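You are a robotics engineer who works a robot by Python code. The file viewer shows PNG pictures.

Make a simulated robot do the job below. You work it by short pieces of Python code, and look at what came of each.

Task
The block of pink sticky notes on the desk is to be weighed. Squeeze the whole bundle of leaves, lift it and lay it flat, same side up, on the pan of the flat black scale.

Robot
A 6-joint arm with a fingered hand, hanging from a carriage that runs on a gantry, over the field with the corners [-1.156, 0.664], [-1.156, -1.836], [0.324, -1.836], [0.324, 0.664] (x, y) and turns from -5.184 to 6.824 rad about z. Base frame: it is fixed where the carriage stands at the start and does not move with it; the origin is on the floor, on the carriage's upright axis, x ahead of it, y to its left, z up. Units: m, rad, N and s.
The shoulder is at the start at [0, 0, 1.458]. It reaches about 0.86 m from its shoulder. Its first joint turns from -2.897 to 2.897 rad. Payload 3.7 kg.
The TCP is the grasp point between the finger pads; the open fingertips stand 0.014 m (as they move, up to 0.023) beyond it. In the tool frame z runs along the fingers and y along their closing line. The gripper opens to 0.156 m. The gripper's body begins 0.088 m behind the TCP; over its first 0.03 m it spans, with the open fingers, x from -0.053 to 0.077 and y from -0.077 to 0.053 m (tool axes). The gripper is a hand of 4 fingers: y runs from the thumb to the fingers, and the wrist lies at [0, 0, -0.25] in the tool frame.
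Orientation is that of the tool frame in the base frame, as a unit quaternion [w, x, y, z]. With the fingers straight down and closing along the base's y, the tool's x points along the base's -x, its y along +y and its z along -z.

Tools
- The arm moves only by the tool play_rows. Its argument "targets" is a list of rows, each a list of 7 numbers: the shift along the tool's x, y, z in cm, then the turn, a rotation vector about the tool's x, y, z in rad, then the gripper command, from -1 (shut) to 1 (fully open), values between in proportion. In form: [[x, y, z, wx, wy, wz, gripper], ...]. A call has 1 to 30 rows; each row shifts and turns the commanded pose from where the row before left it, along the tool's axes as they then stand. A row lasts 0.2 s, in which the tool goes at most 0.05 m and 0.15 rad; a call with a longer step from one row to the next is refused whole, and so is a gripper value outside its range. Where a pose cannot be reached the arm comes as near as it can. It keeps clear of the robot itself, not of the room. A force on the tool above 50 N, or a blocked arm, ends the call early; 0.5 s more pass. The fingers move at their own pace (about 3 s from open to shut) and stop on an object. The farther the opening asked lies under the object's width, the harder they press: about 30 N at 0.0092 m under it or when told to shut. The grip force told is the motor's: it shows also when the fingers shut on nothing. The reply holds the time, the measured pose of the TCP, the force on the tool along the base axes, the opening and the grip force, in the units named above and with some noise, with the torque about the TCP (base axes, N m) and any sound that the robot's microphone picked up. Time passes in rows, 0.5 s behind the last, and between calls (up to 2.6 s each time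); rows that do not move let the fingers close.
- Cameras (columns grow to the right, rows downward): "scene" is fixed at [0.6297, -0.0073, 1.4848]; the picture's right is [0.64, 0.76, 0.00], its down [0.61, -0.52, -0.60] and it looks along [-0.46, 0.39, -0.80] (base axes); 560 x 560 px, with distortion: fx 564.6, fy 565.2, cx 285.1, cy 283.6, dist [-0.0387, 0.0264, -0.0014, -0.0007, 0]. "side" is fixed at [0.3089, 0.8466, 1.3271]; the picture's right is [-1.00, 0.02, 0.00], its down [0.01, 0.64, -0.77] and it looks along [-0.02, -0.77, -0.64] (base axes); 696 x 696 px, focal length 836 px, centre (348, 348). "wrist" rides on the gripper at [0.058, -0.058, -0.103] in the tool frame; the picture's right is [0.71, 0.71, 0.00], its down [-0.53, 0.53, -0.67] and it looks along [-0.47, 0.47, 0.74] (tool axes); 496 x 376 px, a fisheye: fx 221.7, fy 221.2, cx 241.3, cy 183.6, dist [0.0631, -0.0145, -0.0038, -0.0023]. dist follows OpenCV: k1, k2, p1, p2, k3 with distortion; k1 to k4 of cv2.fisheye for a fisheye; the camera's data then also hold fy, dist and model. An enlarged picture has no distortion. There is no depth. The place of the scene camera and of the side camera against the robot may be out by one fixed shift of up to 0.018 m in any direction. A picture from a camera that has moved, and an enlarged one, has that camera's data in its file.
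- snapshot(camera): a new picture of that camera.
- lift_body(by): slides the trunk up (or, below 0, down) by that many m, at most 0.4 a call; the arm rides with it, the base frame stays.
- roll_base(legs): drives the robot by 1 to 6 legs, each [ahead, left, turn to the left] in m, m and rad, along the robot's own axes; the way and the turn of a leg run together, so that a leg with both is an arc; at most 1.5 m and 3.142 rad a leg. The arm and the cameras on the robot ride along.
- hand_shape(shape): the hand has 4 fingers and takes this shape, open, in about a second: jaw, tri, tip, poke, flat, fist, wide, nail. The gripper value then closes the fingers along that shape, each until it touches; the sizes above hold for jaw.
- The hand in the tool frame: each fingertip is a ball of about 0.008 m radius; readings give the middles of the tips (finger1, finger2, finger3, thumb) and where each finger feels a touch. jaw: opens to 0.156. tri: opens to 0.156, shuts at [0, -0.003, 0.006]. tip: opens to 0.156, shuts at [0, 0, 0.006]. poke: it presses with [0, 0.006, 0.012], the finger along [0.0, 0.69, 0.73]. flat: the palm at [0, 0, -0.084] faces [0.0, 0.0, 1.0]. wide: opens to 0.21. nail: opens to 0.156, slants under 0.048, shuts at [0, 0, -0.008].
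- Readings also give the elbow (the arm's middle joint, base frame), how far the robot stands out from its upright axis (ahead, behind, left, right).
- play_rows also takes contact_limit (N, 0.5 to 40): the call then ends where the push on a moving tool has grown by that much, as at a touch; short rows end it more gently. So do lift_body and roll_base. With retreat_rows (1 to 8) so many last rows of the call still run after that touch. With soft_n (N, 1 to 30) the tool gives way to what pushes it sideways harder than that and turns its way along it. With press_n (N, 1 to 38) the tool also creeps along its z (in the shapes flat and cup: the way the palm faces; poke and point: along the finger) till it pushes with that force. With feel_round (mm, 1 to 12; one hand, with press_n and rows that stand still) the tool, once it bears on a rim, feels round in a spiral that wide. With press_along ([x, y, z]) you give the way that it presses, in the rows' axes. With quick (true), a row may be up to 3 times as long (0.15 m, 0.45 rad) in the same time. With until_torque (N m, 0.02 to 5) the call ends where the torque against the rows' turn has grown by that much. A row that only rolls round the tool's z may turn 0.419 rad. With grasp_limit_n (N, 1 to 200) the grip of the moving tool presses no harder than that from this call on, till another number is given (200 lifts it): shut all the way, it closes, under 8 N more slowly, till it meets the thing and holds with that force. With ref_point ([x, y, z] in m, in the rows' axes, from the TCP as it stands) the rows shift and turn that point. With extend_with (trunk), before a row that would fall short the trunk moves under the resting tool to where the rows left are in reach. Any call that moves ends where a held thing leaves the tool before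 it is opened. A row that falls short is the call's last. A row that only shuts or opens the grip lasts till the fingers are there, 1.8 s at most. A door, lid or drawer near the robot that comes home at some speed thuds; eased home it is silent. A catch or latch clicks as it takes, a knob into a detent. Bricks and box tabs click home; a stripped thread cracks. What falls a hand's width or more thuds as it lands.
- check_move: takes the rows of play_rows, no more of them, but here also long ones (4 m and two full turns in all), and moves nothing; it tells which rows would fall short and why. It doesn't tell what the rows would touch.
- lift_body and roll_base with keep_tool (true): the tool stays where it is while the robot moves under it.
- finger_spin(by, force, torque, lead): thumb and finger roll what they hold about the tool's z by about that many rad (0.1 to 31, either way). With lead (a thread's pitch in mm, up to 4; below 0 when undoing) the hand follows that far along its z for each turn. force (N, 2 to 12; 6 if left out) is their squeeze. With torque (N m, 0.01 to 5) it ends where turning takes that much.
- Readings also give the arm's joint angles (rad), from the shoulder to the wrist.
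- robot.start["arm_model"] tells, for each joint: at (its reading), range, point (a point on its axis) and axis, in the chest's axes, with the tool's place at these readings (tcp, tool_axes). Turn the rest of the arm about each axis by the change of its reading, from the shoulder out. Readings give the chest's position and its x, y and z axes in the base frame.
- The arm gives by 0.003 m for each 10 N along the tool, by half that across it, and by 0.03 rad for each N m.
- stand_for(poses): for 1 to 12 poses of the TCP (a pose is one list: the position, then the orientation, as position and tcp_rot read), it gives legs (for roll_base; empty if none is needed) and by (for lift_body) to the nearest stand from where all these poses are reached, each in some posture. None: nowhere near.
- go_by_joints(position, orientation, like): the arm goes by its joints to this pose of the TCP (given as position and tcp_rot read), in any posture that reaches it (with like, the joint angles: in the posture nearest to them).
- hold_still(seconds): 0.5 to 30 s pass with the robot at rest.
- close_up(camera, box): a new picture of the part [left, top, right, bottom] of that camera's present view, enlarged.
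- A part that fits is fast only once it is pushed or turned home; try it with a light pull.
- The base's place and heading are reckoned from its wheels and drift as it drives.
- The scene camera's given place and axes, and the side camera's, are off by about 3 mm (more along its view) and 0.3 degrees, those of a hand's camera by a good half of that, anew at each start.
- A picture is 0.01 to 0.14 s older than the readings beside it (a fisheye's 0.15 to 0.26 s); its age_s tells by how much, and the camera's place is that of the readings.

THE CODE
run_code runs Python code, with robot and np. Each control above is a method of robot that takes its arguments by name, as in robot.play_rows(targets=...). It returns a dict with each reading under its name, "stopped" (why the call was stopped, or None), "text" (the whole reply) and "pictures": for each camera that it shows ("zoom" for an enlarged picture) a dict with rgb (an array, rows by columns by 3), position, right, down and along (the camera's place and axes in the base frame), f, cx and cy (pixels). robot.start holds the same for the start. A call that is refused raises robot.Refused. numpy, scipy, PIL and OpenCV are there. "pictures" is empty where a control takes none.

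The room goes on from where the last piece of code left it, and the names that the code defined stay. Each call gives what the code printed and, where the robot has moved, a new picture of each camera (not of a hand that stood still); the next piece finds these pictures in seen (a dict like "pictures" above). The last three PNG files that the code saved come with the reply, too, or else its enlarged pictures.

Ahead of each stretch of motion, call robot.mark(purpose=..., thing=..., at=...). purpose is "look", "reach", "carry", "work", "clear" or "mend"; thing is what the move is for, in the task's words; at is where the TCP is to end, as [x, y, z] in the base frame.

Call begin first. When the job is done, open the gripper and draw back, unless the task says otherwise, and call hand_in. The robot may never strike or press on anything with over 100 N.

Request:
begin()

```text
The code runs in /workdir/runs/start0.
t: 0.0
position: [0.1152, 0.4241, 0.9923]
tcp_rot: [0.0, 0.001, 1.0, 0.001]
wrist_force: [-0.4, -0.8, -0.5]
torque: [0.01, 0.01, 0.04]
grip_width: 0.1559
grip_force: 0.0
shape: jaw
fingertips: [[0.0855, 0.0002, 0.0063], [0.0005, 0.0863, 0.0062], [-0.0858, -0.0002, 0.0062], [0.0001, -0.0858, 0.0053]]
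joint angles: [-1.304, 0.457, 0.0, 1.52, -0.002, -1.977, -0.265]
elbow: [0.0457, 0.1711, 1.1696]
trunk travel left (down, up): [-0.525, 0.154]
robot x, y, heading: [-0.0038, -0.0008, -0.0]
stands out: [0.287, 0.094, 0.518, 0.094]
chest position: [-0.0004, -0.0006, 1.4583]
chest axes: [[1.0, 0.0, 0.0], [0.0, 1.0, 0.0], [0.0, 0.0, 1.0]]
at 0 s; pictures: scene, wrist, side
```

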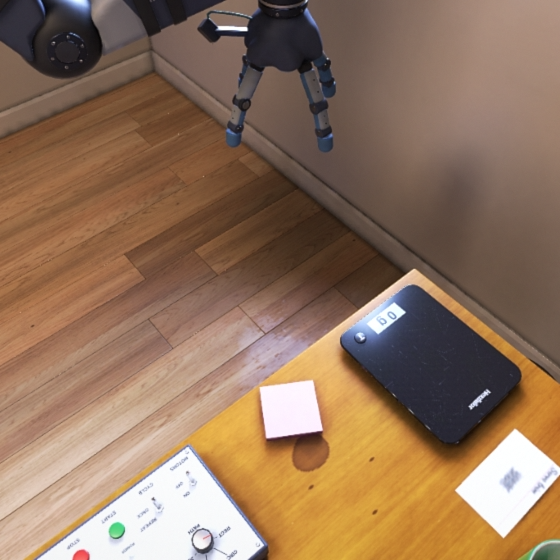

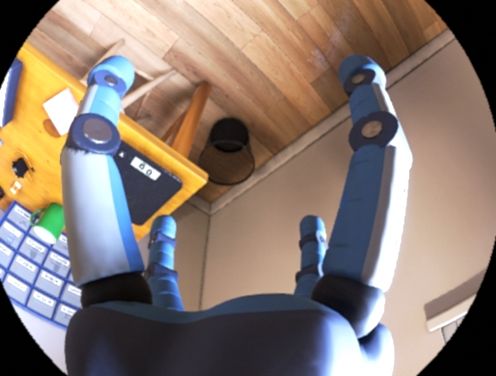

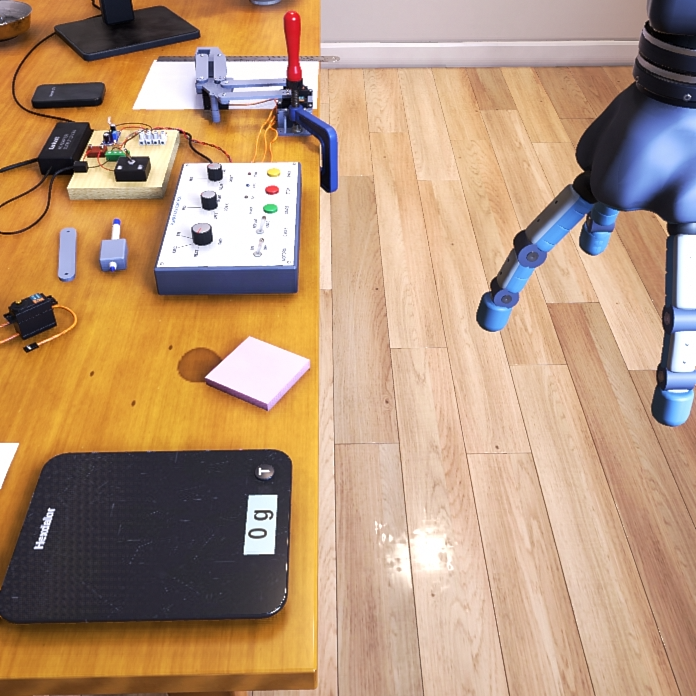

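```python
import numpy as np
from PIL import Image
print(robot.start.keys())
for k,v in robot.start['pictures'].items():
    print(k,{a:(b if a!='rgb' else b.shape) for a,b in v.items()})
print(robot.start['arm_model'])
z1=robot.close_up(camera='scene',box=[240,355,350,465])
z2=robot.close_up(camera='side',box=[190,305,330,445])
for z in (z1,z2):
    print({a:(b if a!='rgb' else b.shape) for a,b in z['pictures']['zoom'].items()})
```

```text
dict_keys(['stopped', 'text', 't', 'position', 'tcp_rot', 'wrist_force', 'torque', 'grip_width', 'grip_force', 'shape', 'fingertips', 'joint angles', 'elbow', 'trunk travel left (down, up)', 'robot x, y, heading', 'stands out', 'chest position', 'chest axes', 'pictures', 'arm_model'])
scene {'position': array([ 0.6297, -0.0073,  1.4848]), 'right': array([0.6448, 0.7643, 0.    ]), 'down': array([ 0.6112, -0.5156, -0.6005]), 'along': array([-0.459 ,  0.3872, -0.7996]), 'f': 564.6, 'cx': 285.1, 'cy': 283.6, 'fy': 565.2, 'dist': array([-0.0387,  0.0264, -0.0014, -0.0007,  0.    ]), 'model': 'radial', 'age_s': 0.093, 'rgb': (560, 560, 3)}
wrist {'position': array([0.056 , 0.3664, 1.0951]), 'right': array([-7.073e-01,  7.070e-01, -2.000e-04]), 'down': array([0.526 , 0.5263, 0.6681]), 'along': array([ 0.4724,  0.4723, -0.7441]), 'f': 221.7, 'cx': 241.3, 'cy': 183.6, 'fy': 221.2, 'dist': array([ 0.0631, -0.0145, -0.0038, -0.0023]), 'model': 'fisheye', 'age_s': 0.216, 'rgb': (376, 496, 3)}
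side {'position': array([0.3089, 0.8466, 1.3271]), 'right': array([-0.9998,  0.0218,  0.    ]), 'down': array([ 0.0139,  0.6392, -0.7689]), 'along': array([-0.0168, -0.7687, -0.6394]), 'f': 835.9, 'cx': 348.0, 'cy': 348.0, 'age_s': 0.062, 'rgb': (696, 696, 3)}
{'at': [-1.30428, 0.45728, 0.0, 1.52071, -0.00087, -1.97816, -0.26581], 'range': [[-2.86234, 2.86234], [-1.15192, 2.16421], [0.0, 0.0], [0.03491, 2.56563], [-1.46608, 1.46608], [-2.00713, 2.00713], [-3.00197, 3.00197]], 'point': [[0.0, 0.0, 0.0984], [0.0, 0.0, 0.0], [0.0118, 0.0434, -0.0913], [0.0478, 0.1749, -0.289], [0.098, 0.3588, -0.245], [0.1156, 0.4236, -0.2161], [0.1156, 0.4236, -0.2861]], 'axis': [[0.0, 0.0, -1.0], [0.9647, -0.2634, 0.0], [0.0, 0.0, 0.0], [0.9647, -0.2634, 0.0], [0.1043, 0.3821, -0.9182], [0.9649, -0.2625, 0.0004], [0.0003, -0.0001, -1.0]], 'slides': [False, False, False, False, False, False, False], 'tcp': [0.1157, 0.4236, -0.4664], 'tool_axes': [[-1.0, -0.0001, -0.0003], [-0.0001, 1.0, -0.0001], [0.0003, -0.0001, -1.0]]}
{'position': array([ 0.6297, -0.0073,  1.4848]), 'right': array([0.6448, 0.7643, 0.    ]), 'down': array([ 0.6112, -0.5156, -0.6005]), 'along': array([-0.459 ,  0.3872, -0.7996]), 'f': 2853.0, 'cx': 229.3, 'cy': -361.0, 'age_s': 0.093, 'rgb': (560, 560, 3)}
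{'position': array([0.3089, 0.8466, 1.3271]), 'right': array([-0.9998,  0.0218,  0.    ]), 'down': array([ 0.0139,  0.6392, -0.7689]), 'along': array([-0.0168, -0.7687, -0.6394]), 'f': 4155.6, 'cx': 785.5, 'cy': 213.8, 'age_s': 0.062, 'rgb': (696, 696, 3)}
at 0 s; pictures: 002_zoom.png, 003_zoom.png
```

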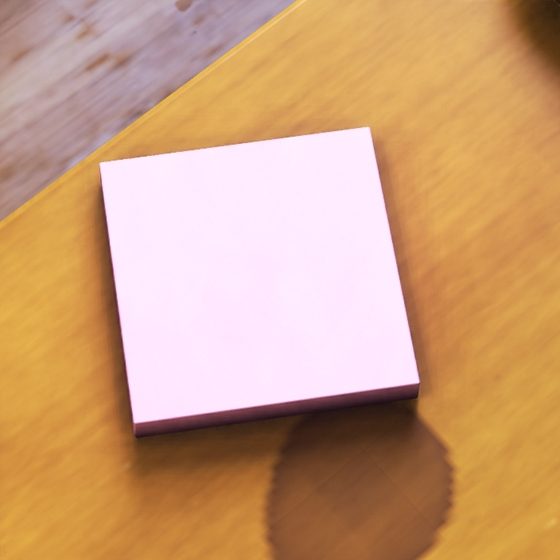

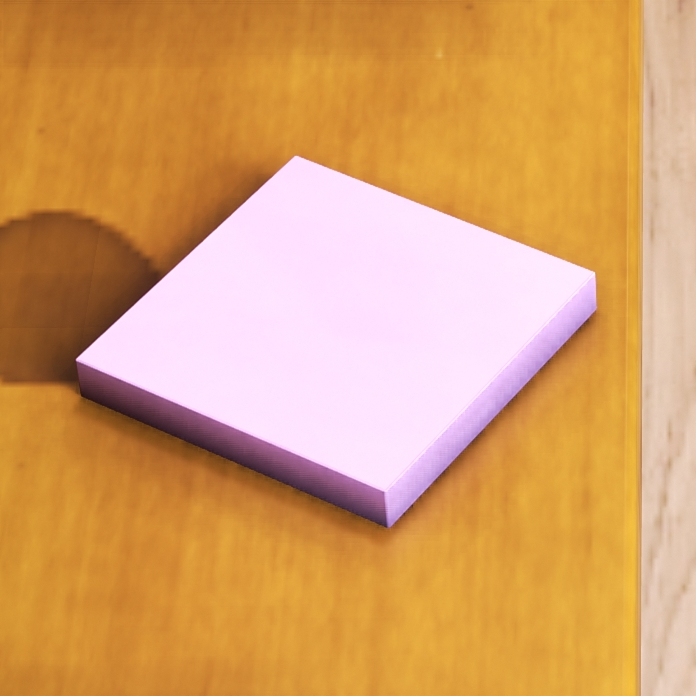

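```python
import cv2
def ray(c,u,v):
    if c.get('model')=='fisheye':
        K=np.array([[c['f'],0,c['cx']],[0,c['fy'],c['cy']],[0,0,1]])
        p=cv2.fisheye.undistortPoints(np.array([[[u,v]]],float),K,np.array(c['dist']))[0,0]
    elif c.get('model')=='radial':
        K=np.array([[c['f'],0,c['cx']],[0,c['fy'],c['cy']],[0,0,1]])
        p=cv2.undistortPoints(np.array([[[u,v]]],float),K,np.array(c['dist']))[0,0]
    else:
        p=[(u-c['cx'])/c['f'],(v-c['cy'])/c['f']]
    d=p[0]*np.array(c['right'])+p[1]*np.array(c['down'])+np.array(c['along'])
    return np.array(c['position']),d/np.linalg.norm(d)
def tri(*rs):
    A=np.zeros((3,3));b=np.zeros(3)
    for o,d in rs:
        M=np.eye(3)-np.outer(d,d);A+=M;b+=M@o
    p=np.linalg.solve(A,b)
    return p,[np.linalg.norm(np.cross(p-o,d)) for o,d in rs]
def onz(r,z):
    o,d=r;return o+d*(z-o[2])/d[2]
np.set_printoptions(precision=4,suppress=True)
A=z1['pictures']['zoom'];B=z2['pictures']['zoom']
pairs=[((100,162),(595.5,272)),((369.5,127),(386,491)),((419,383),(76,360)),((133,422),(296,155))]
C=[]
for a,b in pairs:
    p,e=tri(ray(A,*a),ray(B,*b));C.append(p);print(p,e)
C=np.array(C);print(C.mean(0),[np.linalg.norm(C[i]-C[(i+1)%4]) for i in range(4)])
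print(tri(ray(A,418,398),ray(B,81,396)))
# thickness from side
o,d=ray(B,389,528)
for p,uv in ((C[1],(389,528)),(C[0],(596,309)),(C[2],(81,396))):
    o,d=ray(B,*uv); t=np.dot(p[:2]-o[:2],d[:2])/np.dot(d[:2],d[:2]); print(o+t*d)
z3=robot.close_up(camera='scene',box=[330,260,540,470])
z4=robot.close_up(camera='side',box=[0,380,316,696])
```

```text
[0.334  0.1953 0.7704] [np.float64(0.00022439733945505623), np.float64(0.00022439733945511632)]
[0.3738 0.2593 0.7699] [np.float64(0.00018467444960561734), np.float64(0.00018467444960556492)]
[0.4379 0.2197 0.77  ] [np.float64(9.845209646750117e-05), np.float64(9.845209646760525e-05)]
[0.398  0.1556 0.7706] [np.float64(0.00013302753956965206), np.float64(0.00013302753956961942)]
[0.3859 0.2075 0.7702] [np.float64(0.07534452924637397), np.float64(0.0753484740938333), np.float64(0.0754579996687845), np.float64(0.07531694398743029)]
(array([0.438 , 0.2197, 0.7602]), [np.float64(1.9644368860824738e-05), np.float64(1.964436886071861e-05)])
[0.3736 0.2593 0.76  ]
[0.334  0.1953 0.7604]
[0.438  0.2197 0.7602]
at 0 s; pictures: 004_zoom.png, 005_zoom.png
```

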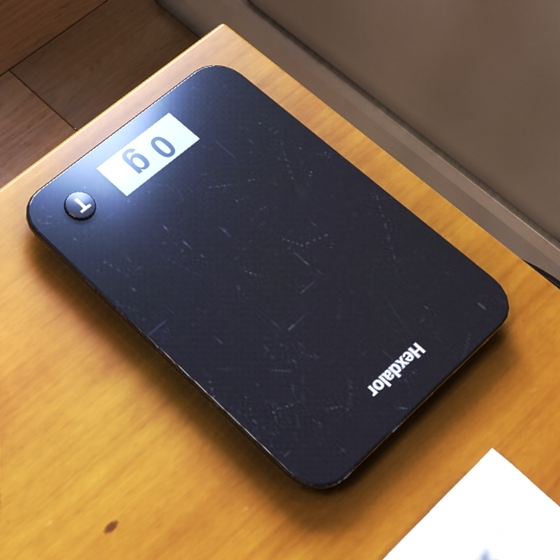

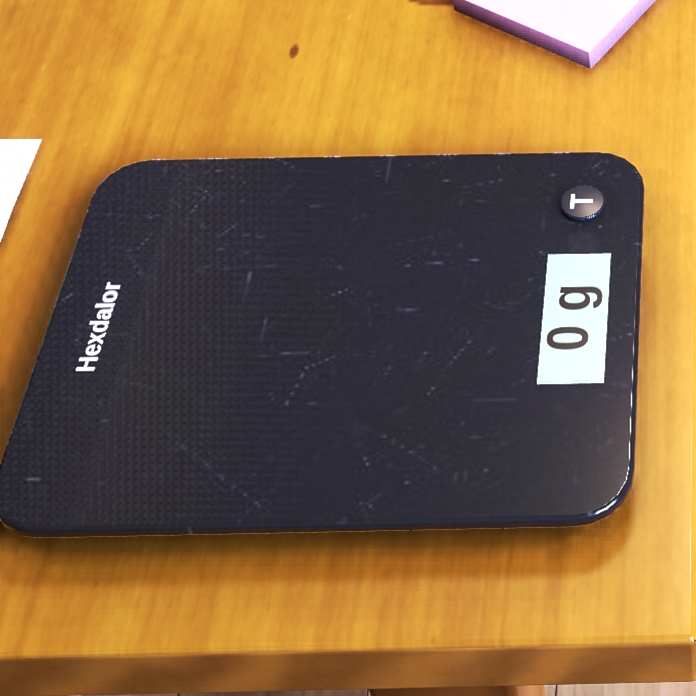

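```python
A3=z3['pictures']['zoom'];B4=z4['pictures']['zoom']
for a,b in [((97,174),(611,253)),((168,113),(604,383)),((199,136),(537,384)),((126,196),(548,254)),((80,205),(582,201)),((224,24),(693,640))]:
    print(tri(ray(A3,*a),ray(B4,*b)))
z5=robot.close_up(camera='scene',box=[200,30,360,190])
z6=robot.close_up(camera='side',box=[450,190,696,436])
z7=robot.snapshot(camera='wrist')
print(z7['text'])
```

```text
(array([0.3599, 0.3784, 0.7755]), [np.float64(0.0011509869654165836), np.float64(0.001150986965416528)])
(array([0.3585, 0.4394, 0.7768]), [np.float64(0.00012239693856487172), np.float64(0.00012239693856504565)])
(array([0.3821, 0.4403, 0.7784]), [np.float64(0.0005092167755330312), np.float64(0.0005092167755330588)])
(array([0.3827, 0.3795, 0.7776]), [np.float64(0.00015521757430137672), np.float64(0.00015521757430141925)])
(array([0.371 , 0.3546, 0.7798]), [np.float64(3.0190087531749502e-05), np.float64(3.019008753181863e-05)])
(array([0.3264, 0.5283, 0.7571]), [np.float64(0.00018455936273392552), np.float64(0.00018455936273395005)])
taken
at 0 s; pictures: 006_zoom.png, 007_zoom.png
```

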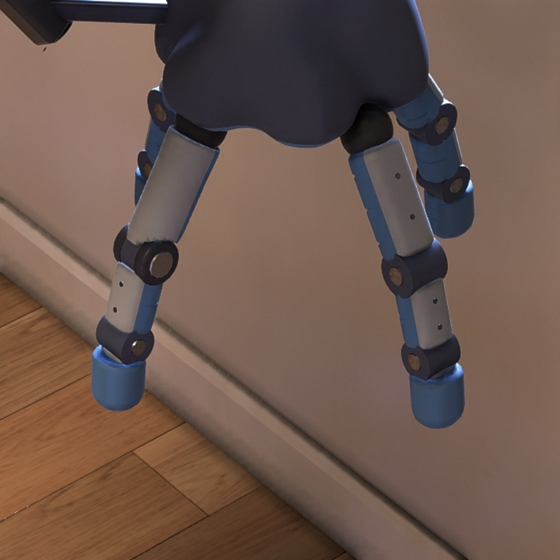

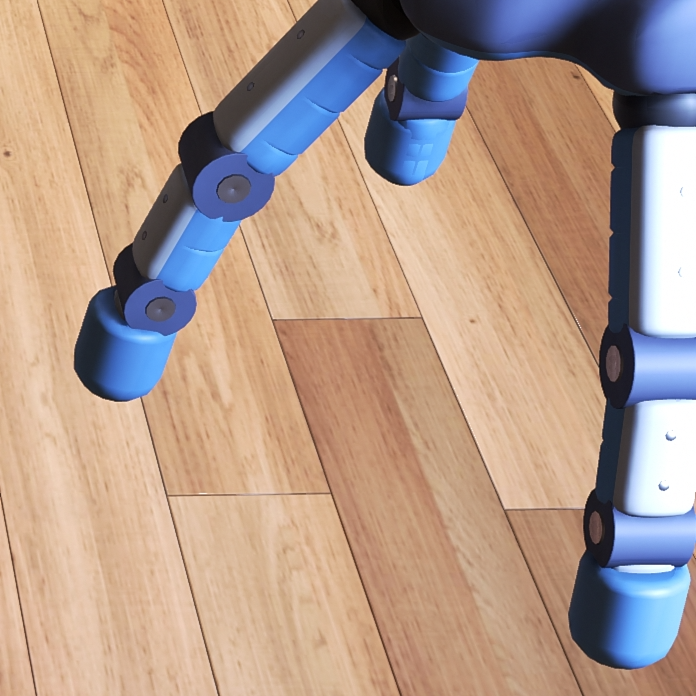

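```python
from scipy.spatial.transform import Rotation as Rot
def R_of(q): return Rot.from_quat([q[1],q[2],q[3],q[0]]).as_matrix()
def proj(c,p):
    d=np.array(p)-np.array(c['position'])
    x=np.array([d@c['right'],d@c['down'],d@c['along']])
    if c.get('model')=='fisheye':
        K=np.array([[c['f'],0,c['cx']],[0,c['fy'],c['cy']],[0,0,1]])
        return cv2.fisheye.projectPoints(x.reshape(1,1,3),np.zeros(3),np.zeros(3),K,np.array(c['dist']))[0][0,0]
    if c.get('model')=='radial':
        K=np.array([[c['f'],0,c['cx']],[0,c['fy'],c['cy']],[0,0,1]])
        return cv2.projectPoints(x.reshape(1,1,3),np.zeros(3),np.zeros(3),K,np.array(c['dist']))[0][0,0]
    return np.array([c['cx']+c['f']*x[0]/x[2],c['cy']+c['f']*x[1]/x[2]])
s=robot.start
R0=R_of(s['tcp_rot']);P0=np.array(s['position'])
tips=[P0+R0@np.array(t) for t in s['fingertips']]
def overlay(c,pts,name,rad=None,scale=1):
    im=np.ascontiguousarray(c['rgb']).copy()
    if scale!=1: im=cv2.resize(im,None,fx=scale,fy=scale,interpolation=cv2.INTER_CUBIC)
    for p in pts:
        uv=(proj(c,p)+0.5)*scale-0.5
        if np.abs(uv).max()>1e4: continue
        cv2.drawMarker(im,(int(round(uv[0])),int(round(uv[1]))),(255,0,0),cv2.MARKER_CROSS,9,1)
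        if rad:
            r=rad*c['f']*scale/np.dot(np.array(p)-c['position'],c['along'])
            cv2.circle(im,(int(round(uv[0])),int(round(uv[1]))),int(r),(255,255,0),1)
    Image.fromarray(im).save(name)
A5=z5['pictures']['zoom'];B6=z6['pictures']['zoom']
for t in tips: print(t,proj(A5,t),proj(B6,t))
overlay(A5,tips,'a.png',0.008);overlay(B6,tips,'b.png',0.008)
z8=robot.close_up(camera='wrist',box=[90,110,220,240])
W=z8['pictures']['zoom']
disp=[[0.3595,0.379,0.7775],[0.3585,0.4394,0.7775],[0.3821,0.4403,0.7775],[0.3827,0.3795,0.7775],[0.371,0.3546,0.7798],[0.3264,0.5283,0.7571]]
overlay(W,disp,'c.png')
print({a:(b if a!='rgb' else b.shape) for a,b in W.items()})
print([proj(W,p) for p in disp])
```

```text
[0.0297 0.4245 0.986 ] [164.8667 209.2594] [877.9376 397.6217]
[0.1149 0.5104 0.9863] [446.9947 222.1897] [631.8327 666.307 ]
[0.201  0.4237 0.9861] [433.7647 409.3977] [139.6112 405.3506]
[0.1149 0.3383 0.9868] [124.4094 390.05  ] [418.5297 191.9195]
{'position': array([0.056 , 0.3664, 1.0951]), 'right': array([-0.7073,  0.707 , -0.0002]), 'down': array([0.526 , 0.5263, 0.6681]), 'along': array([ 0.4724,  0.4723, -0.7441]), 'f': 688.3, 'cx': 562.3, 'cy': 281.6, 'age_s': 0.216, 'rgb': (496, 496, 3)}
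[array([195.1825, 199.6499]), array([292.3011, 257.22  ]), array([273.6629, 278.7412]), array([177.6919, 223.5838]), array([141.3586, 188.3829]), array([446.4178, 284.0477])]
at 0 s; pictures: a.png, b.png, c.png
```

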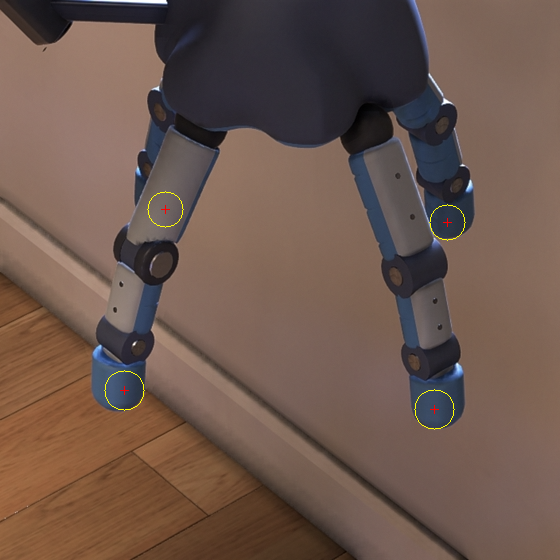

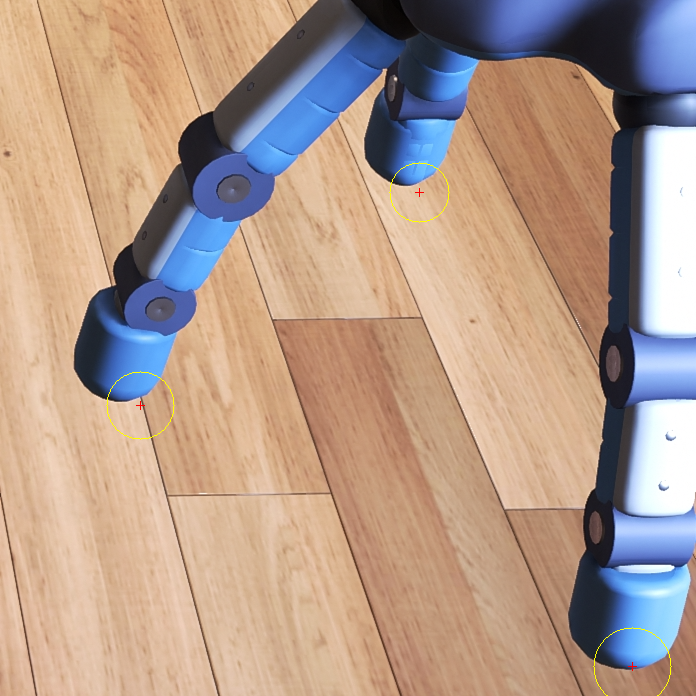

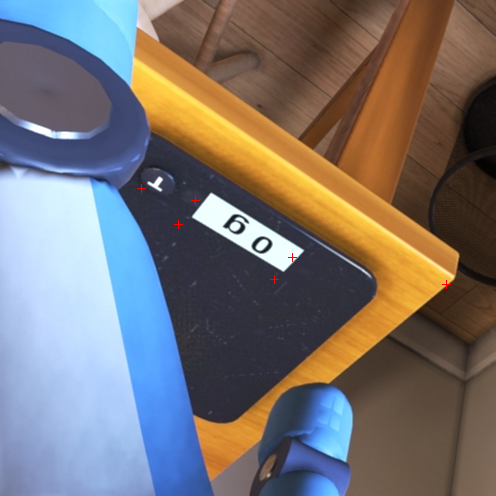

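```python
from scipy.optimize import least_squares
wuv=[(210,193),(304,251),(286,272),(192,216),(157,182),(458,276)]
tobs=[(A5,3,(118,388)),(A5,2,(438,403)),(A5,1,(449,214)),(B6,2,(121,362)),(B6,1,(628,624)),(B6,3,(406,151))]
def res(s,useW=True,useT=True):
    r=[]
    if useW:
        for p,uv in zip(disp,wuv):
            q=np.array(p)+s
            r+=list((proj(W,q)-uv)*np.dot(q-W['position'],W['along'])/W['f'])
    if useT:
        for c,i,uv in tobs:
            q=tips[i]-s
            r+=list((proj(c,q)-uv)*np.dot(q-c['position'],c['along'])/c['f'])
    return np.array(r)
for a in [(True,True),(True,False),(False,True)]:
    o=least_squares(res,np.zeros(3),args=a);print(a,o.x,np.round(o.fun*1000,1))
z9=robot.close_up(camera='wrist',box=[0,40,130,170])
```

```text
(True, True) [-0.0036  0.0042 -0.0077] [ 0.3 -0.3  0.8 -0.8  0.3 -0.6  0.5  0.1  0.5 -0.4 -1.2  0.5  0.7 -1.9
 -1.9 -0.1 -1.  -0.   0.9  1.3 -2.2  0.1  0.1  1.8]
(True, False) [-0.0055  0.0038 -0.0052] [-0.1 -0.2  0.7 -0.5  0.2 -0.2 -0.   0.3 -0.2 -0.4 -0.6  1. ]
(False, True) [-0.0041  0.0044 -0.0083] [ 0.9 -2.1 -1.6 -0.3 -0.8 -0.3  0.5  0.8 -2.6 -0.4 -0.3  1.2]
at 0 s; pictures: 010_zoom.png
```

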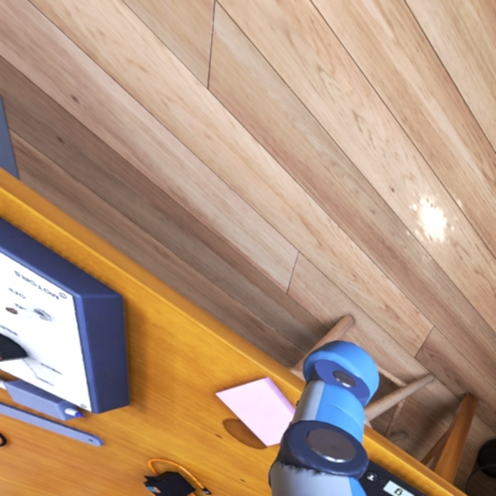

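```python
S=np.array([-0.004,0.004,-0.008])
for uv in [(150,160),(590,153),(40,527),(570,516),(643,200),(632,470),(90,207),(2,468)]:
    print(uv,onz(ray(B4,*uv),0.7775)+S)
for uv in [(45,240),(290,472),(345,474),(500,330),(495,278),(240,76),(188,74),(40,188)]:
    print(uv,onz(ray(A3,*uv),0.7775)+S)
blk=C.mean(0)+S
e=[C[(i+1)%4]-C[i] for i in range(4)]
angs=[(np.degrees(np.arctan2(v[1],v[0]))+45)%90-45 for v in e];print(blk,angs)
yaw=np.radians(np.mean(angs))
Rdown=np.diag([-1.,1,-1])
def Ryaw(a): return Rot.from_euler('z',a).as_matrix()@Rdown
def q_of(R):
    x,y,z,w=Rot.from_matrix(R).as_quat();return [w,x,y,z]
Rg=Ryaw(yaw)
poses=[[*blk[:2],0.766,*q_of(Rg)],[*blk[:2],0.85,*q_of(Rg)],[0.47,0.413,0.784,*q_of(Rg)],[0.47,0.413,0.9,*q_of(Rg)]]
print(robot.stand_for(poses=[[float(x) for x in p] for p in poses]))
print(robot.stand_for(poses=[[float(x) for x in p] for p in poses[:2]]))
```

```text
(150, 160) [0.5438 0.3307 0.7695]
(590, 153) [0.3655 0.3307 0.7695]
(40, 527) [0.5412 0.4983 0.7695]
(570, 516) [0.3635 0.498  0.7695]
(643, 200) [0.3431 0.3566 0.7695]
(632, 470) [0.3432 0.4805 0.7695]
(90, 207) [0.5615 0.3555 0.7695]
(2, 468) [0.5608 0.4749 0.7695]
(45, 240) [0.3697 0.3294 0.7695]
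(290, 472) [0.5426 0.3304 0.7695]
(345, 474) [0.5608 0.3504 0.7695]
(500, 330) [0.5629 0.4742 0.7695]
(495, 278) [0.5426 0.4979 0.7695]
(240, 76) [0.3637 0.4951 0.7695]
(188, 74) [0.3428 0.4727 0.7695]
(40, 188) [0.3438 0.3505 0.7695]
[0.3819 0.2115 0.7622] [np.float64(-31.861724674324336), np.float64(-31.750395702553945), np.float64(-31.885771533786098), np.float64(-31.835891856223128)]
{'stopped': None, 'text': 'legs: [[0.3205, 0.225, 0.0]]\nby: 0.0', 'legs': [[0.3205, 0.225, 0.0]], 'by': 0.0, 'pictures': {}}
{'stopped': None, 'text': 'legs: [[0.075, 0.075, 0.0]]\nby: -0.1', 'legs': [[0.075, 0.075, 0.0]], 'by': -0.1, 'pictures': {}}
at 0 s; pictures: scene, wrist, side
```

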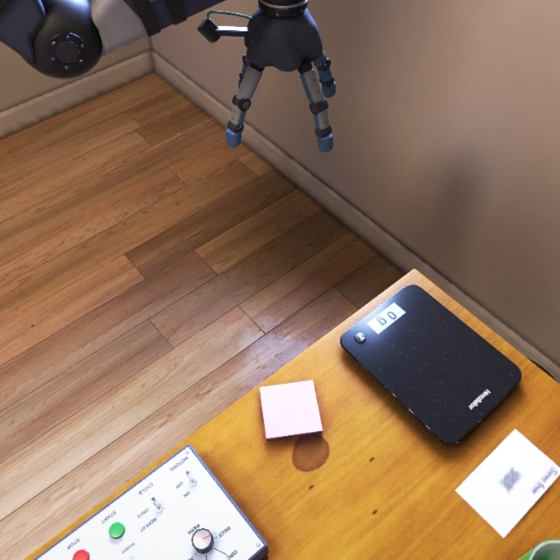

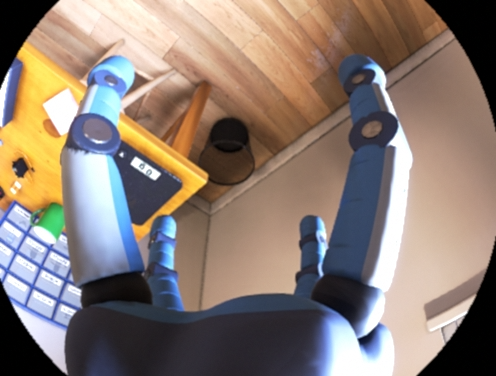

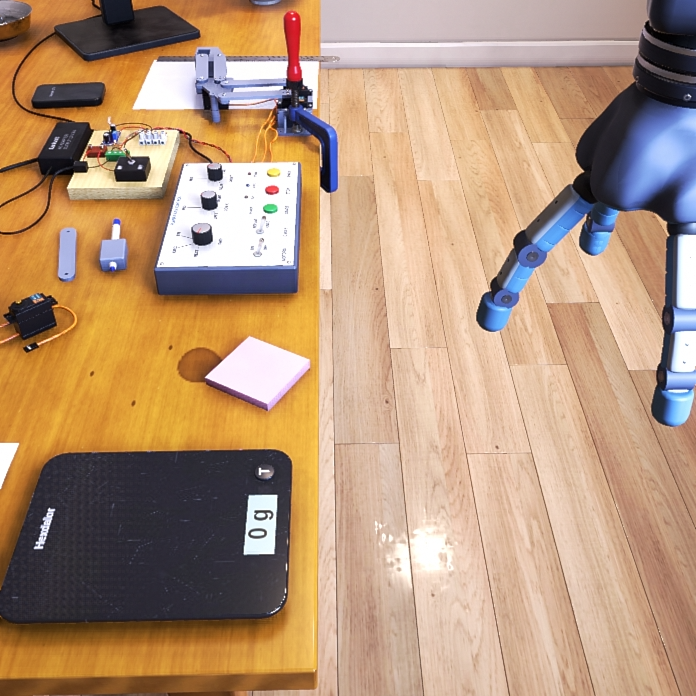

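```python
def rows_for(P,R,pts):
    # pts: list of (pos, Rot matrix, grip)
    rows=[]
    for p,Rn,g in pts:
        d=R.T@(np.array(p)-P)*100
        w=Rot.from_matrix(R.T@Rn).as_rotvec()
        rows.append([*map(float,d),*map(float,w),float(g)])
        P=np.array(p);R=Rn
    return rows
def ease(n):
    t=np.arange(1,n+1)/n
    return 0.5*t+0.5*(3*t**2-2*t**3)
def line(P,R,P1,R1,g0,g1,n):
    w=Rot.from_matrix(R.T@R1).as_rotvec()
    return [(P+(np.array(P1)-P)*s,R@Rot.from_rotvec(w*s).as_matrix(),g0+(g1-g0)*s) for s in ease(n)]
def gv(w): return 2*w/0.156-1
G=gv(0.104)
pts=line(P0,R0,[blk[0],blk[1],0.95],Rg,1,G,10)
rows1=rows_for(P0,R0,pts)
print(np.round(rows1,3))
print(robot.check_move(targets=rows1)['text'])
```

```text
[[-1.71  -1.358  0.268  0.    -0.     0.035  0.957]
 [-2.416 -1.783  0.369  0.    -0.     0.049  0.899]
 [-3.011 -2.003  0.445  0.    -0.     0.059  0.828]
 [-3.477 -2.029  0.496  0.    -0.     0.065  0.749]
 [-3.785 -1.889  0.522  0.    -0.     0.069  0.667]
 [-3.905 -1.625  0.522  0.    -0.     0.069  0.584]
 [-3.814 -1.288  0.498  0.    -0.     0.065  0.505]
 [-3.494 -0.931  0.448  0.    -0.     0.059  0.435]
 [-2.941 -0.601  0.372  0.    -0.     0.049  0.376]
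 [-2.158 -0.332  0.271  0.    -0.     0.035  0.333]]
every row is in reach
fingertips at the last pose, as now bent (base frame): [[0.31, 0.257, 0.944], [0.428, 0.285, 0.944], [0.456, 0.166, 0.944], [0.338, 0.138, 0.944]]
at 0 s; pictures: scene, wrist, side
```

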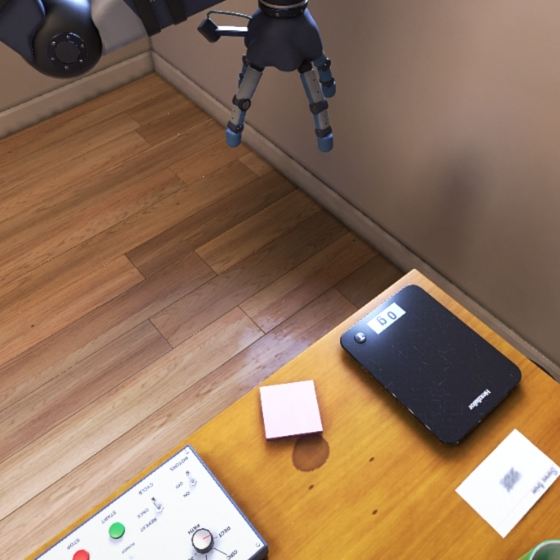

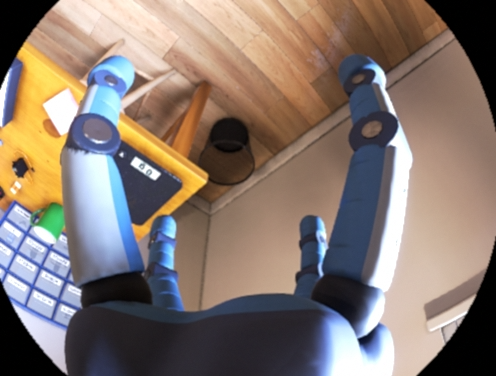

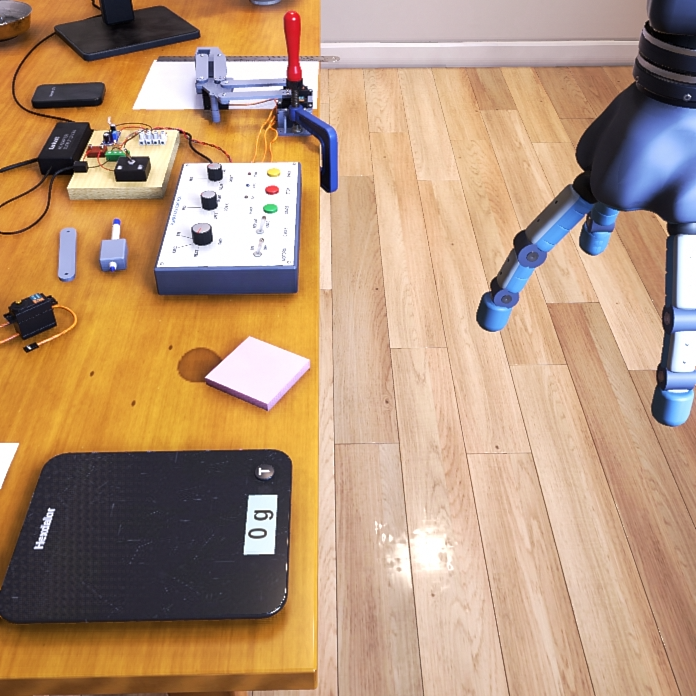

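```python
robot.mark(purpose='reach',thing='block of pink sticky notes',at=[float(blk[0]),float(blk[1]),0.766])
r=robot.play_rows(targets=rows1);print(r['text'])
if r['stopped'] is None and abs(r['position'][2]-0.95)<0.005:
    r=robot.lift_body(by=-0.135);print(r['text'])
```

```text
t: 2.5
position: [0.3835, 0.2095, 0.9507]
tcp_rot: [0.001, 0.274, 0.962, -0.002]
wrist_force: [0.1, 0.1, 0.7]
torque: [0.01, 0.0, 0.02]
grip_width: 0.1079
grip_force: 6.9
shape: jaw
fingertips: [[0.0614, -0.0002, 0.0066], [-0.0004, 0.0606, 0.006], [-0.0612, -0.0003, 0.0067], [0.0, -0.0621, 0.0061]]
joint angles: [-0.501, 0.426, 0.0, 1.417, -0.014, -1.847, -0.503]
elbow: [0.1503, 0.0829, 1.1637]
joints allow a turn about the tool's z of: [3.491, -2.443]
trunk travel left (down, up): [-0.525, 0.154]
robot x, y, heading: [-0.0038, -0.0008, -0.0]
stands out: [0.46, 0.094, 0.287, 0.094]
chest position: [-0.0005, -0.0006, 1.4583]
chest axes: [[1.0, 0.0, 0.0], [0.0, 1.0, 0.0], [0.0, 0.0, 1.0]]
t: 4.7
position: [0.3831, 0.2109, 0.8159]
tcp_rot: [0.001, 0.273, 0.962, -0.001]
wrist_force: [-0.6, 0.1, 0.2]
torque: [0.01, -0.01, 0.01]
grip_width: 0.1036
grip_force: 0.1
shape: jaw
fingertips: [[0.0601, 0.0, 0.0055], [0.0, 0.0589, 0.0055], [-0.0597, 0.0001, 0.0054], [-0.0006, -0.0603, 0.0059]]
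joint angles: [-0.501, 0.424, 0.0, 1.412, -0.021, -1.838, -0.496]
elbow: [0.1512, 0.0854, 1.032]
trunk travel left (down, up): [-0.39, 0.289]
robot x, y, heading: [-0.0038, -0.0008, -0.0]
stands out: [0.46, 0.094, 0.287, 0.094]
chest position: [0.0009, 0.0002, 1.3254]
chest axes: [[1.0, 0.0, 0.0], [0.0, 1.0, 0.0], [0.0, 0.0, 1.0]]
at 5 s; pictures: scene, wrist, side
```

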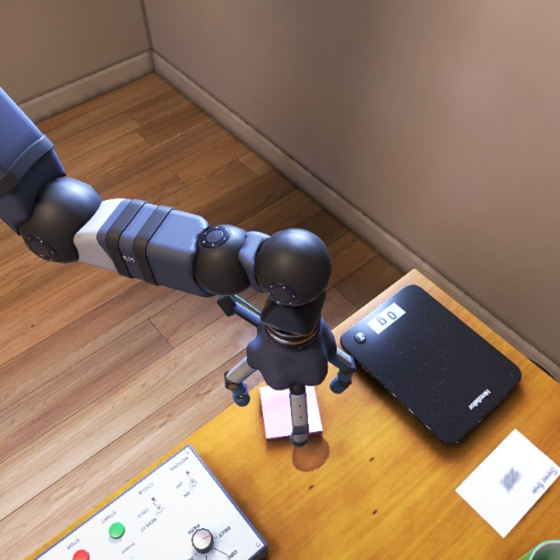

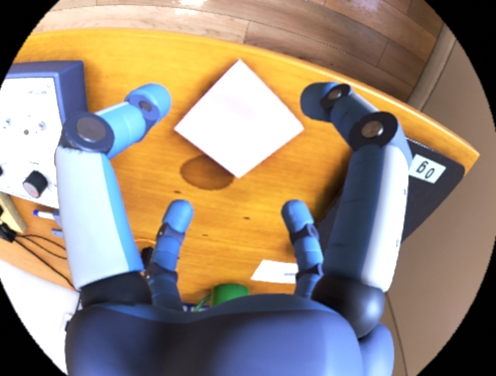

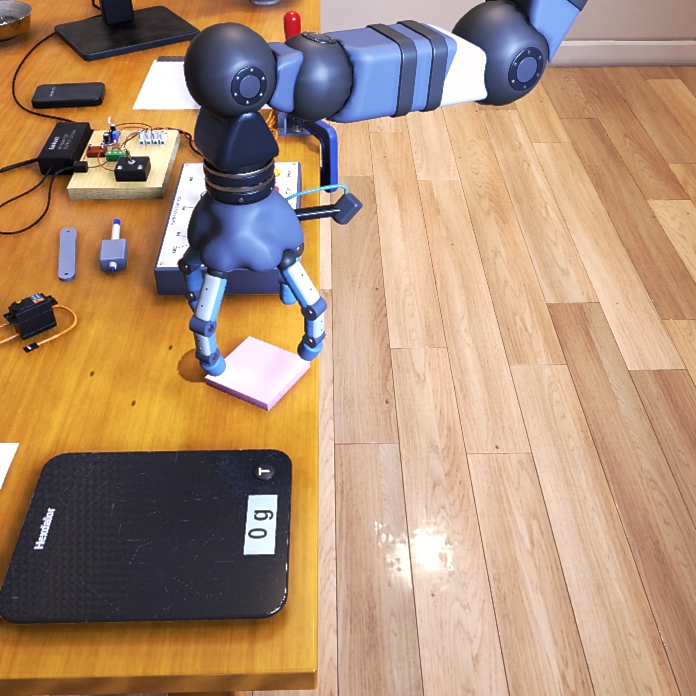

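```python
zw=robot.close_up(camera='wrist',box=[160,40,320,200])
W2=zw['pictures']['zoom']
print({a:(b if a!='rgb' else b.shape) for a,b in W2.items()})
overlay(W2,C+S,'c.png')
print([proj(W2,p) for p in C+S])
zs=robot.close_up(camera='side',box=[170,255,340,425])
B7=zs['pictures']['zoom']
P=np.array(r['position']);R=R_of(r['tcp_rot'])
overlay(B7,[P+R@np.array(t)-S for t in r['fingertips']],'b.png',0.008)
```

```text
{'position': array([0.302 , 0.1912, 0.919 ]), 'right': array([-0.2301,  0.9732, -0.0065]), 'down': array([0.7224, 0.1754, 0.6689]), 'along': array([ 0.6521,  0.1492, -0.7433]), 'f': 579.3, 'cx': 252.3, 'cy': 448.9, 'age_s': 0.209, 'rgb': (496, 496, 3)}
[array([262.8157,  94.6834]), array([439.8518, 302.3578]), array([258.619 , 437.5459]), array([ 80.3542, 301.3013])]
at 5 s; pictures: c.png, b.png
```

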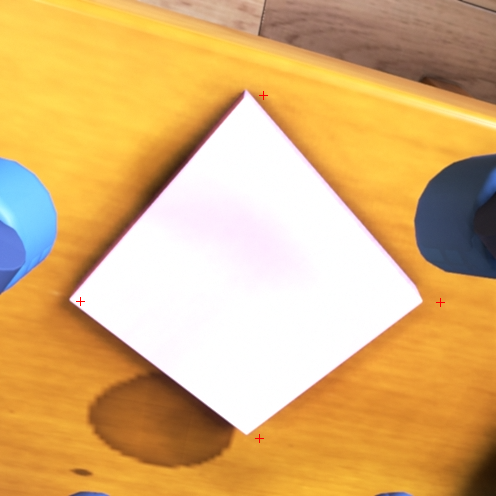

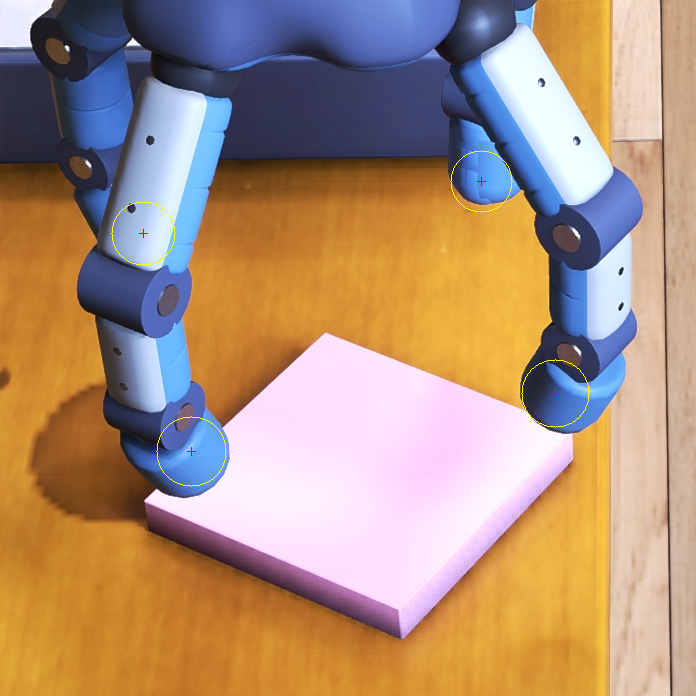

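```python
obs=np.array([(246.5,92.5),(422,301),(247,435),(70,299)])
def corners(x,L):
    c=np.array([[-1,-1,0],[-1,1,0],[1,1,0],[1,-1,0]])*L/2
    return x[:3]+c@Rot.from_euler('z',x[3]).as_matrix().T
for L in (0.0754,0.076):
    o=least_squares(lambda x:np.concatenate([proj(W2,p)-u for p,u in zip(corners(x,L),obs)]),[*blk,yaw])
    print(L,o.x,np.degrees(o.x[3]),o.fun)
for z in (0.760,0.762,0.764):
    q=np.array([onz(ray(W2,*u),z) for u in obs]);print(z,q.mean(0),[round(np.linalg.norm(q[i]-q[(i+1)%4]),4) for i in range(4)])
im=cv2.resize(np.ascontiguousarray(W2['rgb'][60:160,200:300]),None,fx=6,fy=6,interpolation=cv2.INTER_CUBIC);Image.fromarray(im).save('a.png')
```

```text
0.0754 [ 0.3833  0.2075  0.7597 -0.558 ] -31.9698224607025 [-0.5698  1.894   2.1069 -0.5111 -0.3027 -0.8061 -1.1405 -1.203 ]
0.076 [ 0.384   0.2077  0.7584 -0.558 ] -31.96982246052442 [-0.5698  1.894   2.1069 -0.5111 -0.3027 -0.8061 -1.1405 -1.203 ]
0.76 [0.3833 0.2075 0.76  ] [np.float64(0.0752), np.float64(0.0749), np.float64(0.0752), np.float64(0.0757)]
0.762 [0.3823 0.2073 0.762 ] [np.float64(0.0742), np.float64(0.074), np.float64(0.0742), np.float64(0.0748)]
0.764 [0.3813 0.2071 0.764 ] [np.float64(0.0733), np.float64(0.073), np.float64(0.0733), np.float64(0.0738)]
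at 5 s; pictures: a.png
```

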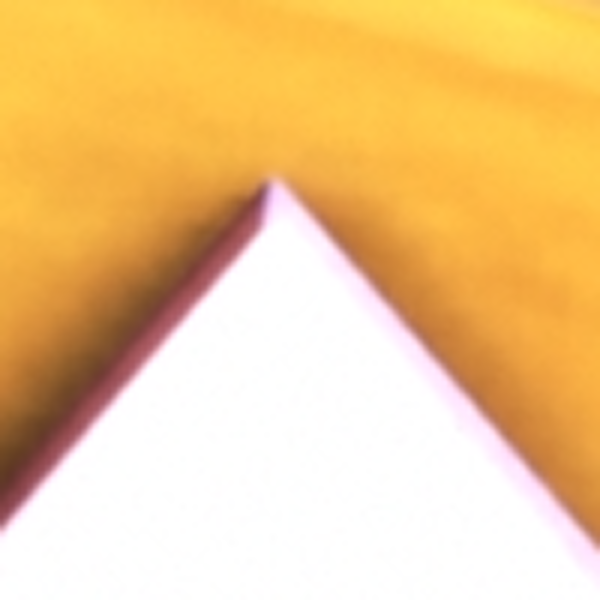

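```python
P=np.array(r['position']);R=R_of(r['tcp_rot'])
tx,ty=0.3835,0.208
Rg=Ryaw(np.radians(-31.9))
pts=line(P,R,[tx,ty,0.772],Rg,G,G,4)
for z in [0.7695,0.768,0.7668,0.7656,0.7644,0.7632,0.762,0.7608,0.7596]:
    pts.append((np.array([tx,ty,z]),Rg,G))
robot.mark(purpose='reach',thing='block of pink sticky notes',at=[tx,ty,0.764])
r=robot.play_rows(targets=rows_for(P,R,pts),contact_limit=2.5);print(r['text'])
zs=robot.close_up(camera='side',box=[180,290,330,440])
```

```text
t: 7.3
position: [0.3834, 0.2092, 0.7742]
tcp_rot: [0.002, 0.274, 0.962, -0.002]
wrist_force: [0.4, -0.2, 1.3]
torque: [-0.01, 0.01, -0.03]
grip_width: 0.1036
grip_force: 0.1
shape: jaw
fingertips: [[0.0601, 0.0, 0.0055], [0.0, 0.0589, 0.0055], [-0.0607, -0.0001, 0.006], [-0.0006, -0.0603, 0.0059]]
touch: [-, -, [-0.0623, 0.0006, 0.0155], -]
joint angles: [-0.496, 0.414, 0.0, 1.274, -0.026, -1.688, -0.496]
elbow: [0.1455, 0.0808, 1.0277]
joints allow a turn about the tool's z of: [3.491, -2.443]
trunk travel left (down, up): [-0.392, 0.287]
robot x, y, heading: [-0.0038, -0.0008, -0.0]
stands out: [0.461, 0.094, 0.285, 0.094]
chest position: [0.0009, 0.0002, 1.3253]
chest axes: [[1.0, 0.0, 0.0], [0.0, 1.0, 0.0], [0.0, 0.0, 1.0]]
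stopped in row 5: the force on the tool changed by as much as was asked; the commanded pose now lies on the row's line, as far along as the tool got
at 7 s; pictures: scene, wrist, side, 022_zoom.png
```

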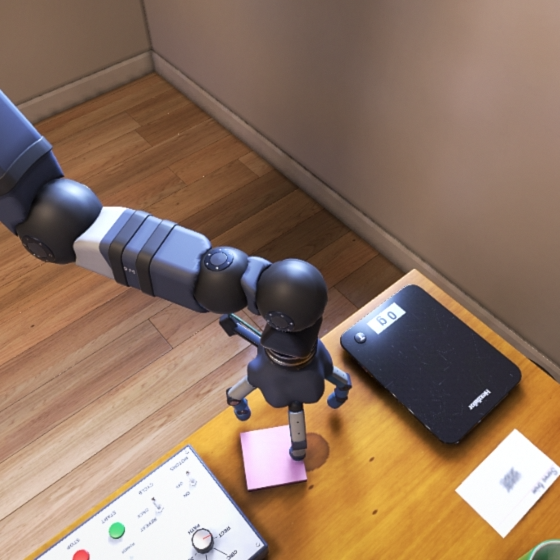

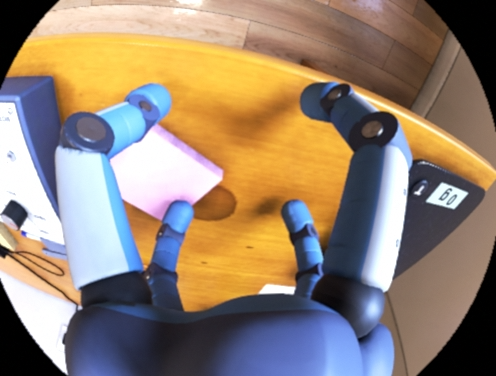

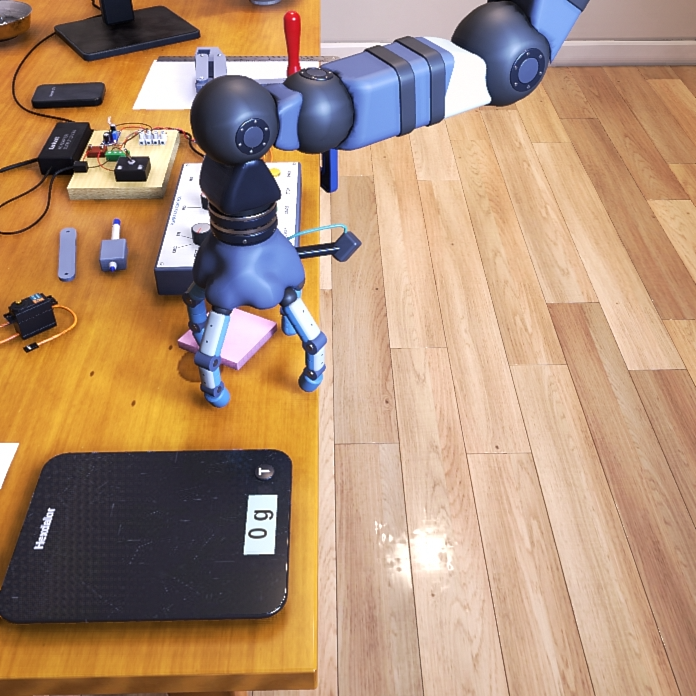

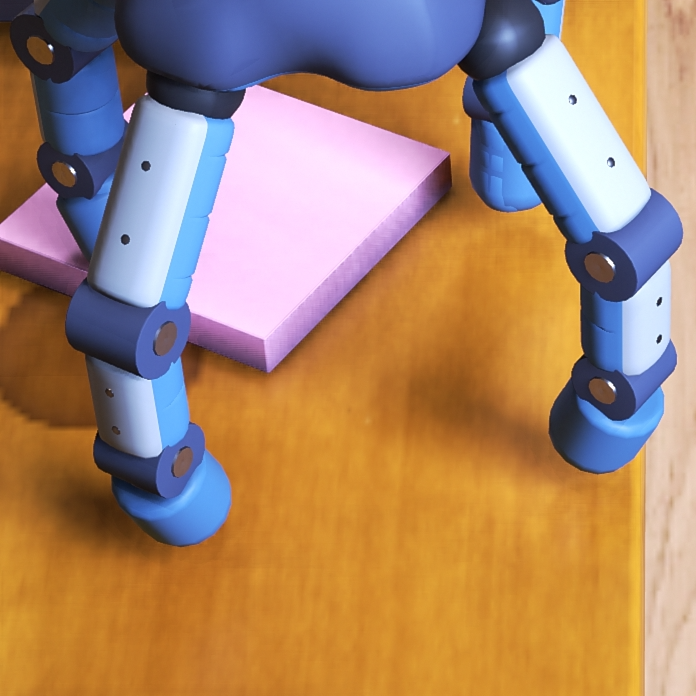

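```python
za=robot.close_up(camera='scene',box=[220,400,330,510])
zb=robot.close_up(camera='side',box=[160,260,300,400])
zc=robot.close_up(camera='wrist',box=[90,90,250,250])
```

```text
at 7 s; pictures: 024_zoom.png, 025_zoom.png, 026_zoom.png
```

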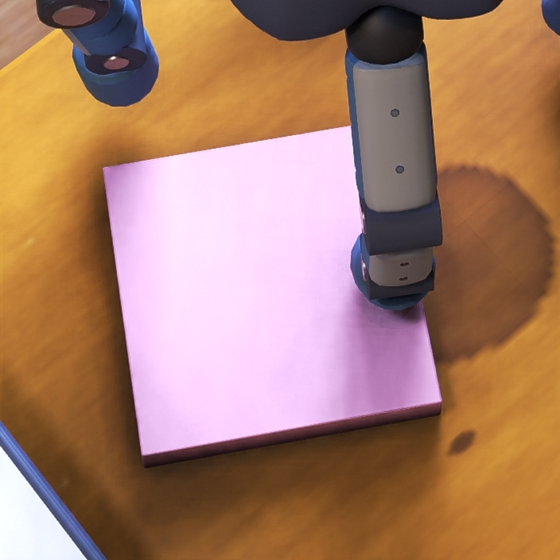

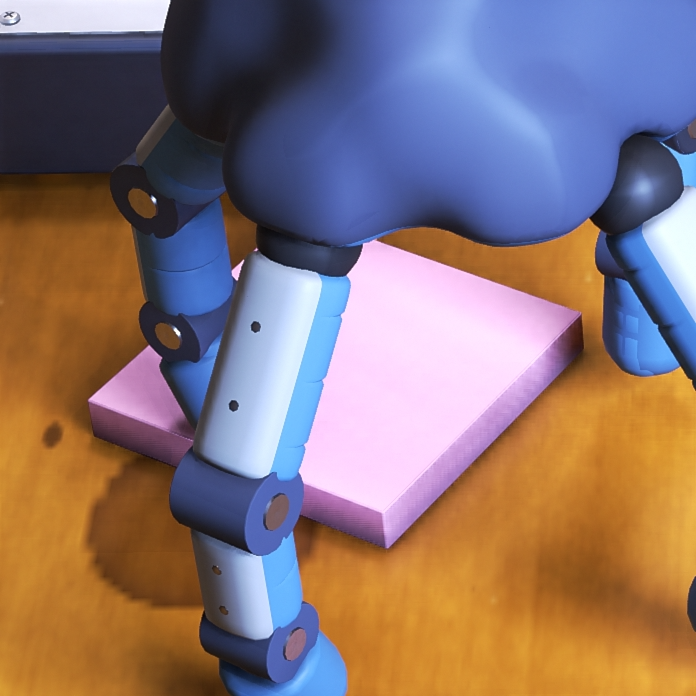

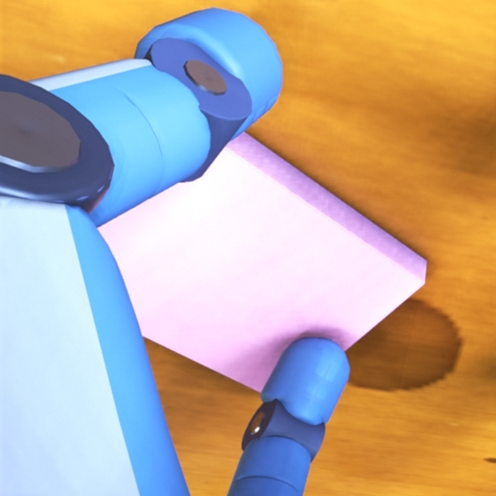

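```python
Za,Zb,Zc=[z['pictures']['zoom'] for z in (za,zb,zc)]
ob=[(Za,0,(103,167)),(Za,2,(441,401)),(Za,3,(142,455)),(Zb,0,(581,313)),(Zb,1,(383.5,513)),(Zb,2,(88.5,401))]
o=least_squares(lambda x:np.concatenate([proj(c,corners(x,0.0754)[i])-u for c,i,u in ob]),[0.41,0.15,0.77,yaw])
print(o.x,np.degrees(o.x[3]),o.fun)
S2=np.array([0.3835,0.208,0.7595])-C.mean(0);print('S2',S2)
b2=o.x[:3]+S2;yaw2=o.x[3];print(b2)
C2=corners(np.array([*b2,yaw2]),0.0754);print(C2)
print(proj(Zc,C2[1]),onz(ray(Zc,425,281),0.7595))
# control box
sc=seen['scene'];sd=robot.start['pictures']['side'];sc0=robot.start['pictures']['scene']
for a,b in [((189,445),(298,266)),((268,546),(156,267))]:
    p,e=tri(ray(sc0,*a),ray(sd,*b));print(p+S2,e)
for uv in [(298,292),(158,294)]: print(onz(ray(sd,*uv),0.760)+S2)
zd=robot.close_up(camera='side',box=[140,150,320,330])
```

```text
[ 0.4216  0.1474  0.7705 -0.5241] -30.02878843217644 [ 0.0316 -0.0991  1.0393  0.3672  0.2897  0.5619  0.6933  0.7497  0.1129
 -0.5829  0.5097 -0.5648]
S2 [-0.0024  0.0005 -0.0107]
[0.4191 0.1479 0.7598]
[[0.3676 0.1342 0.7598]
 [0.4054 0.1994 0.7598]
 [0.4706 0.1617 0.7598]
 [0.4329 0.0964 0.7598]]
[427.2538 281.449 ] [0.4056 0.1988 0.7595]
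[0.3473 0.0693 0.7885] [np.float64(0.0021242162090950503), np.float64(0.002124216209094872)]
[0.5045 0.0702 0.7907] [np.float64(0.0013355493546666536), np.float64(0.0013355493546666907)]
[0.3471 0.0631 0.7493]
[0.508  0.0635 0.7493]
at 7 s; pictures: 027_zoom.png
```

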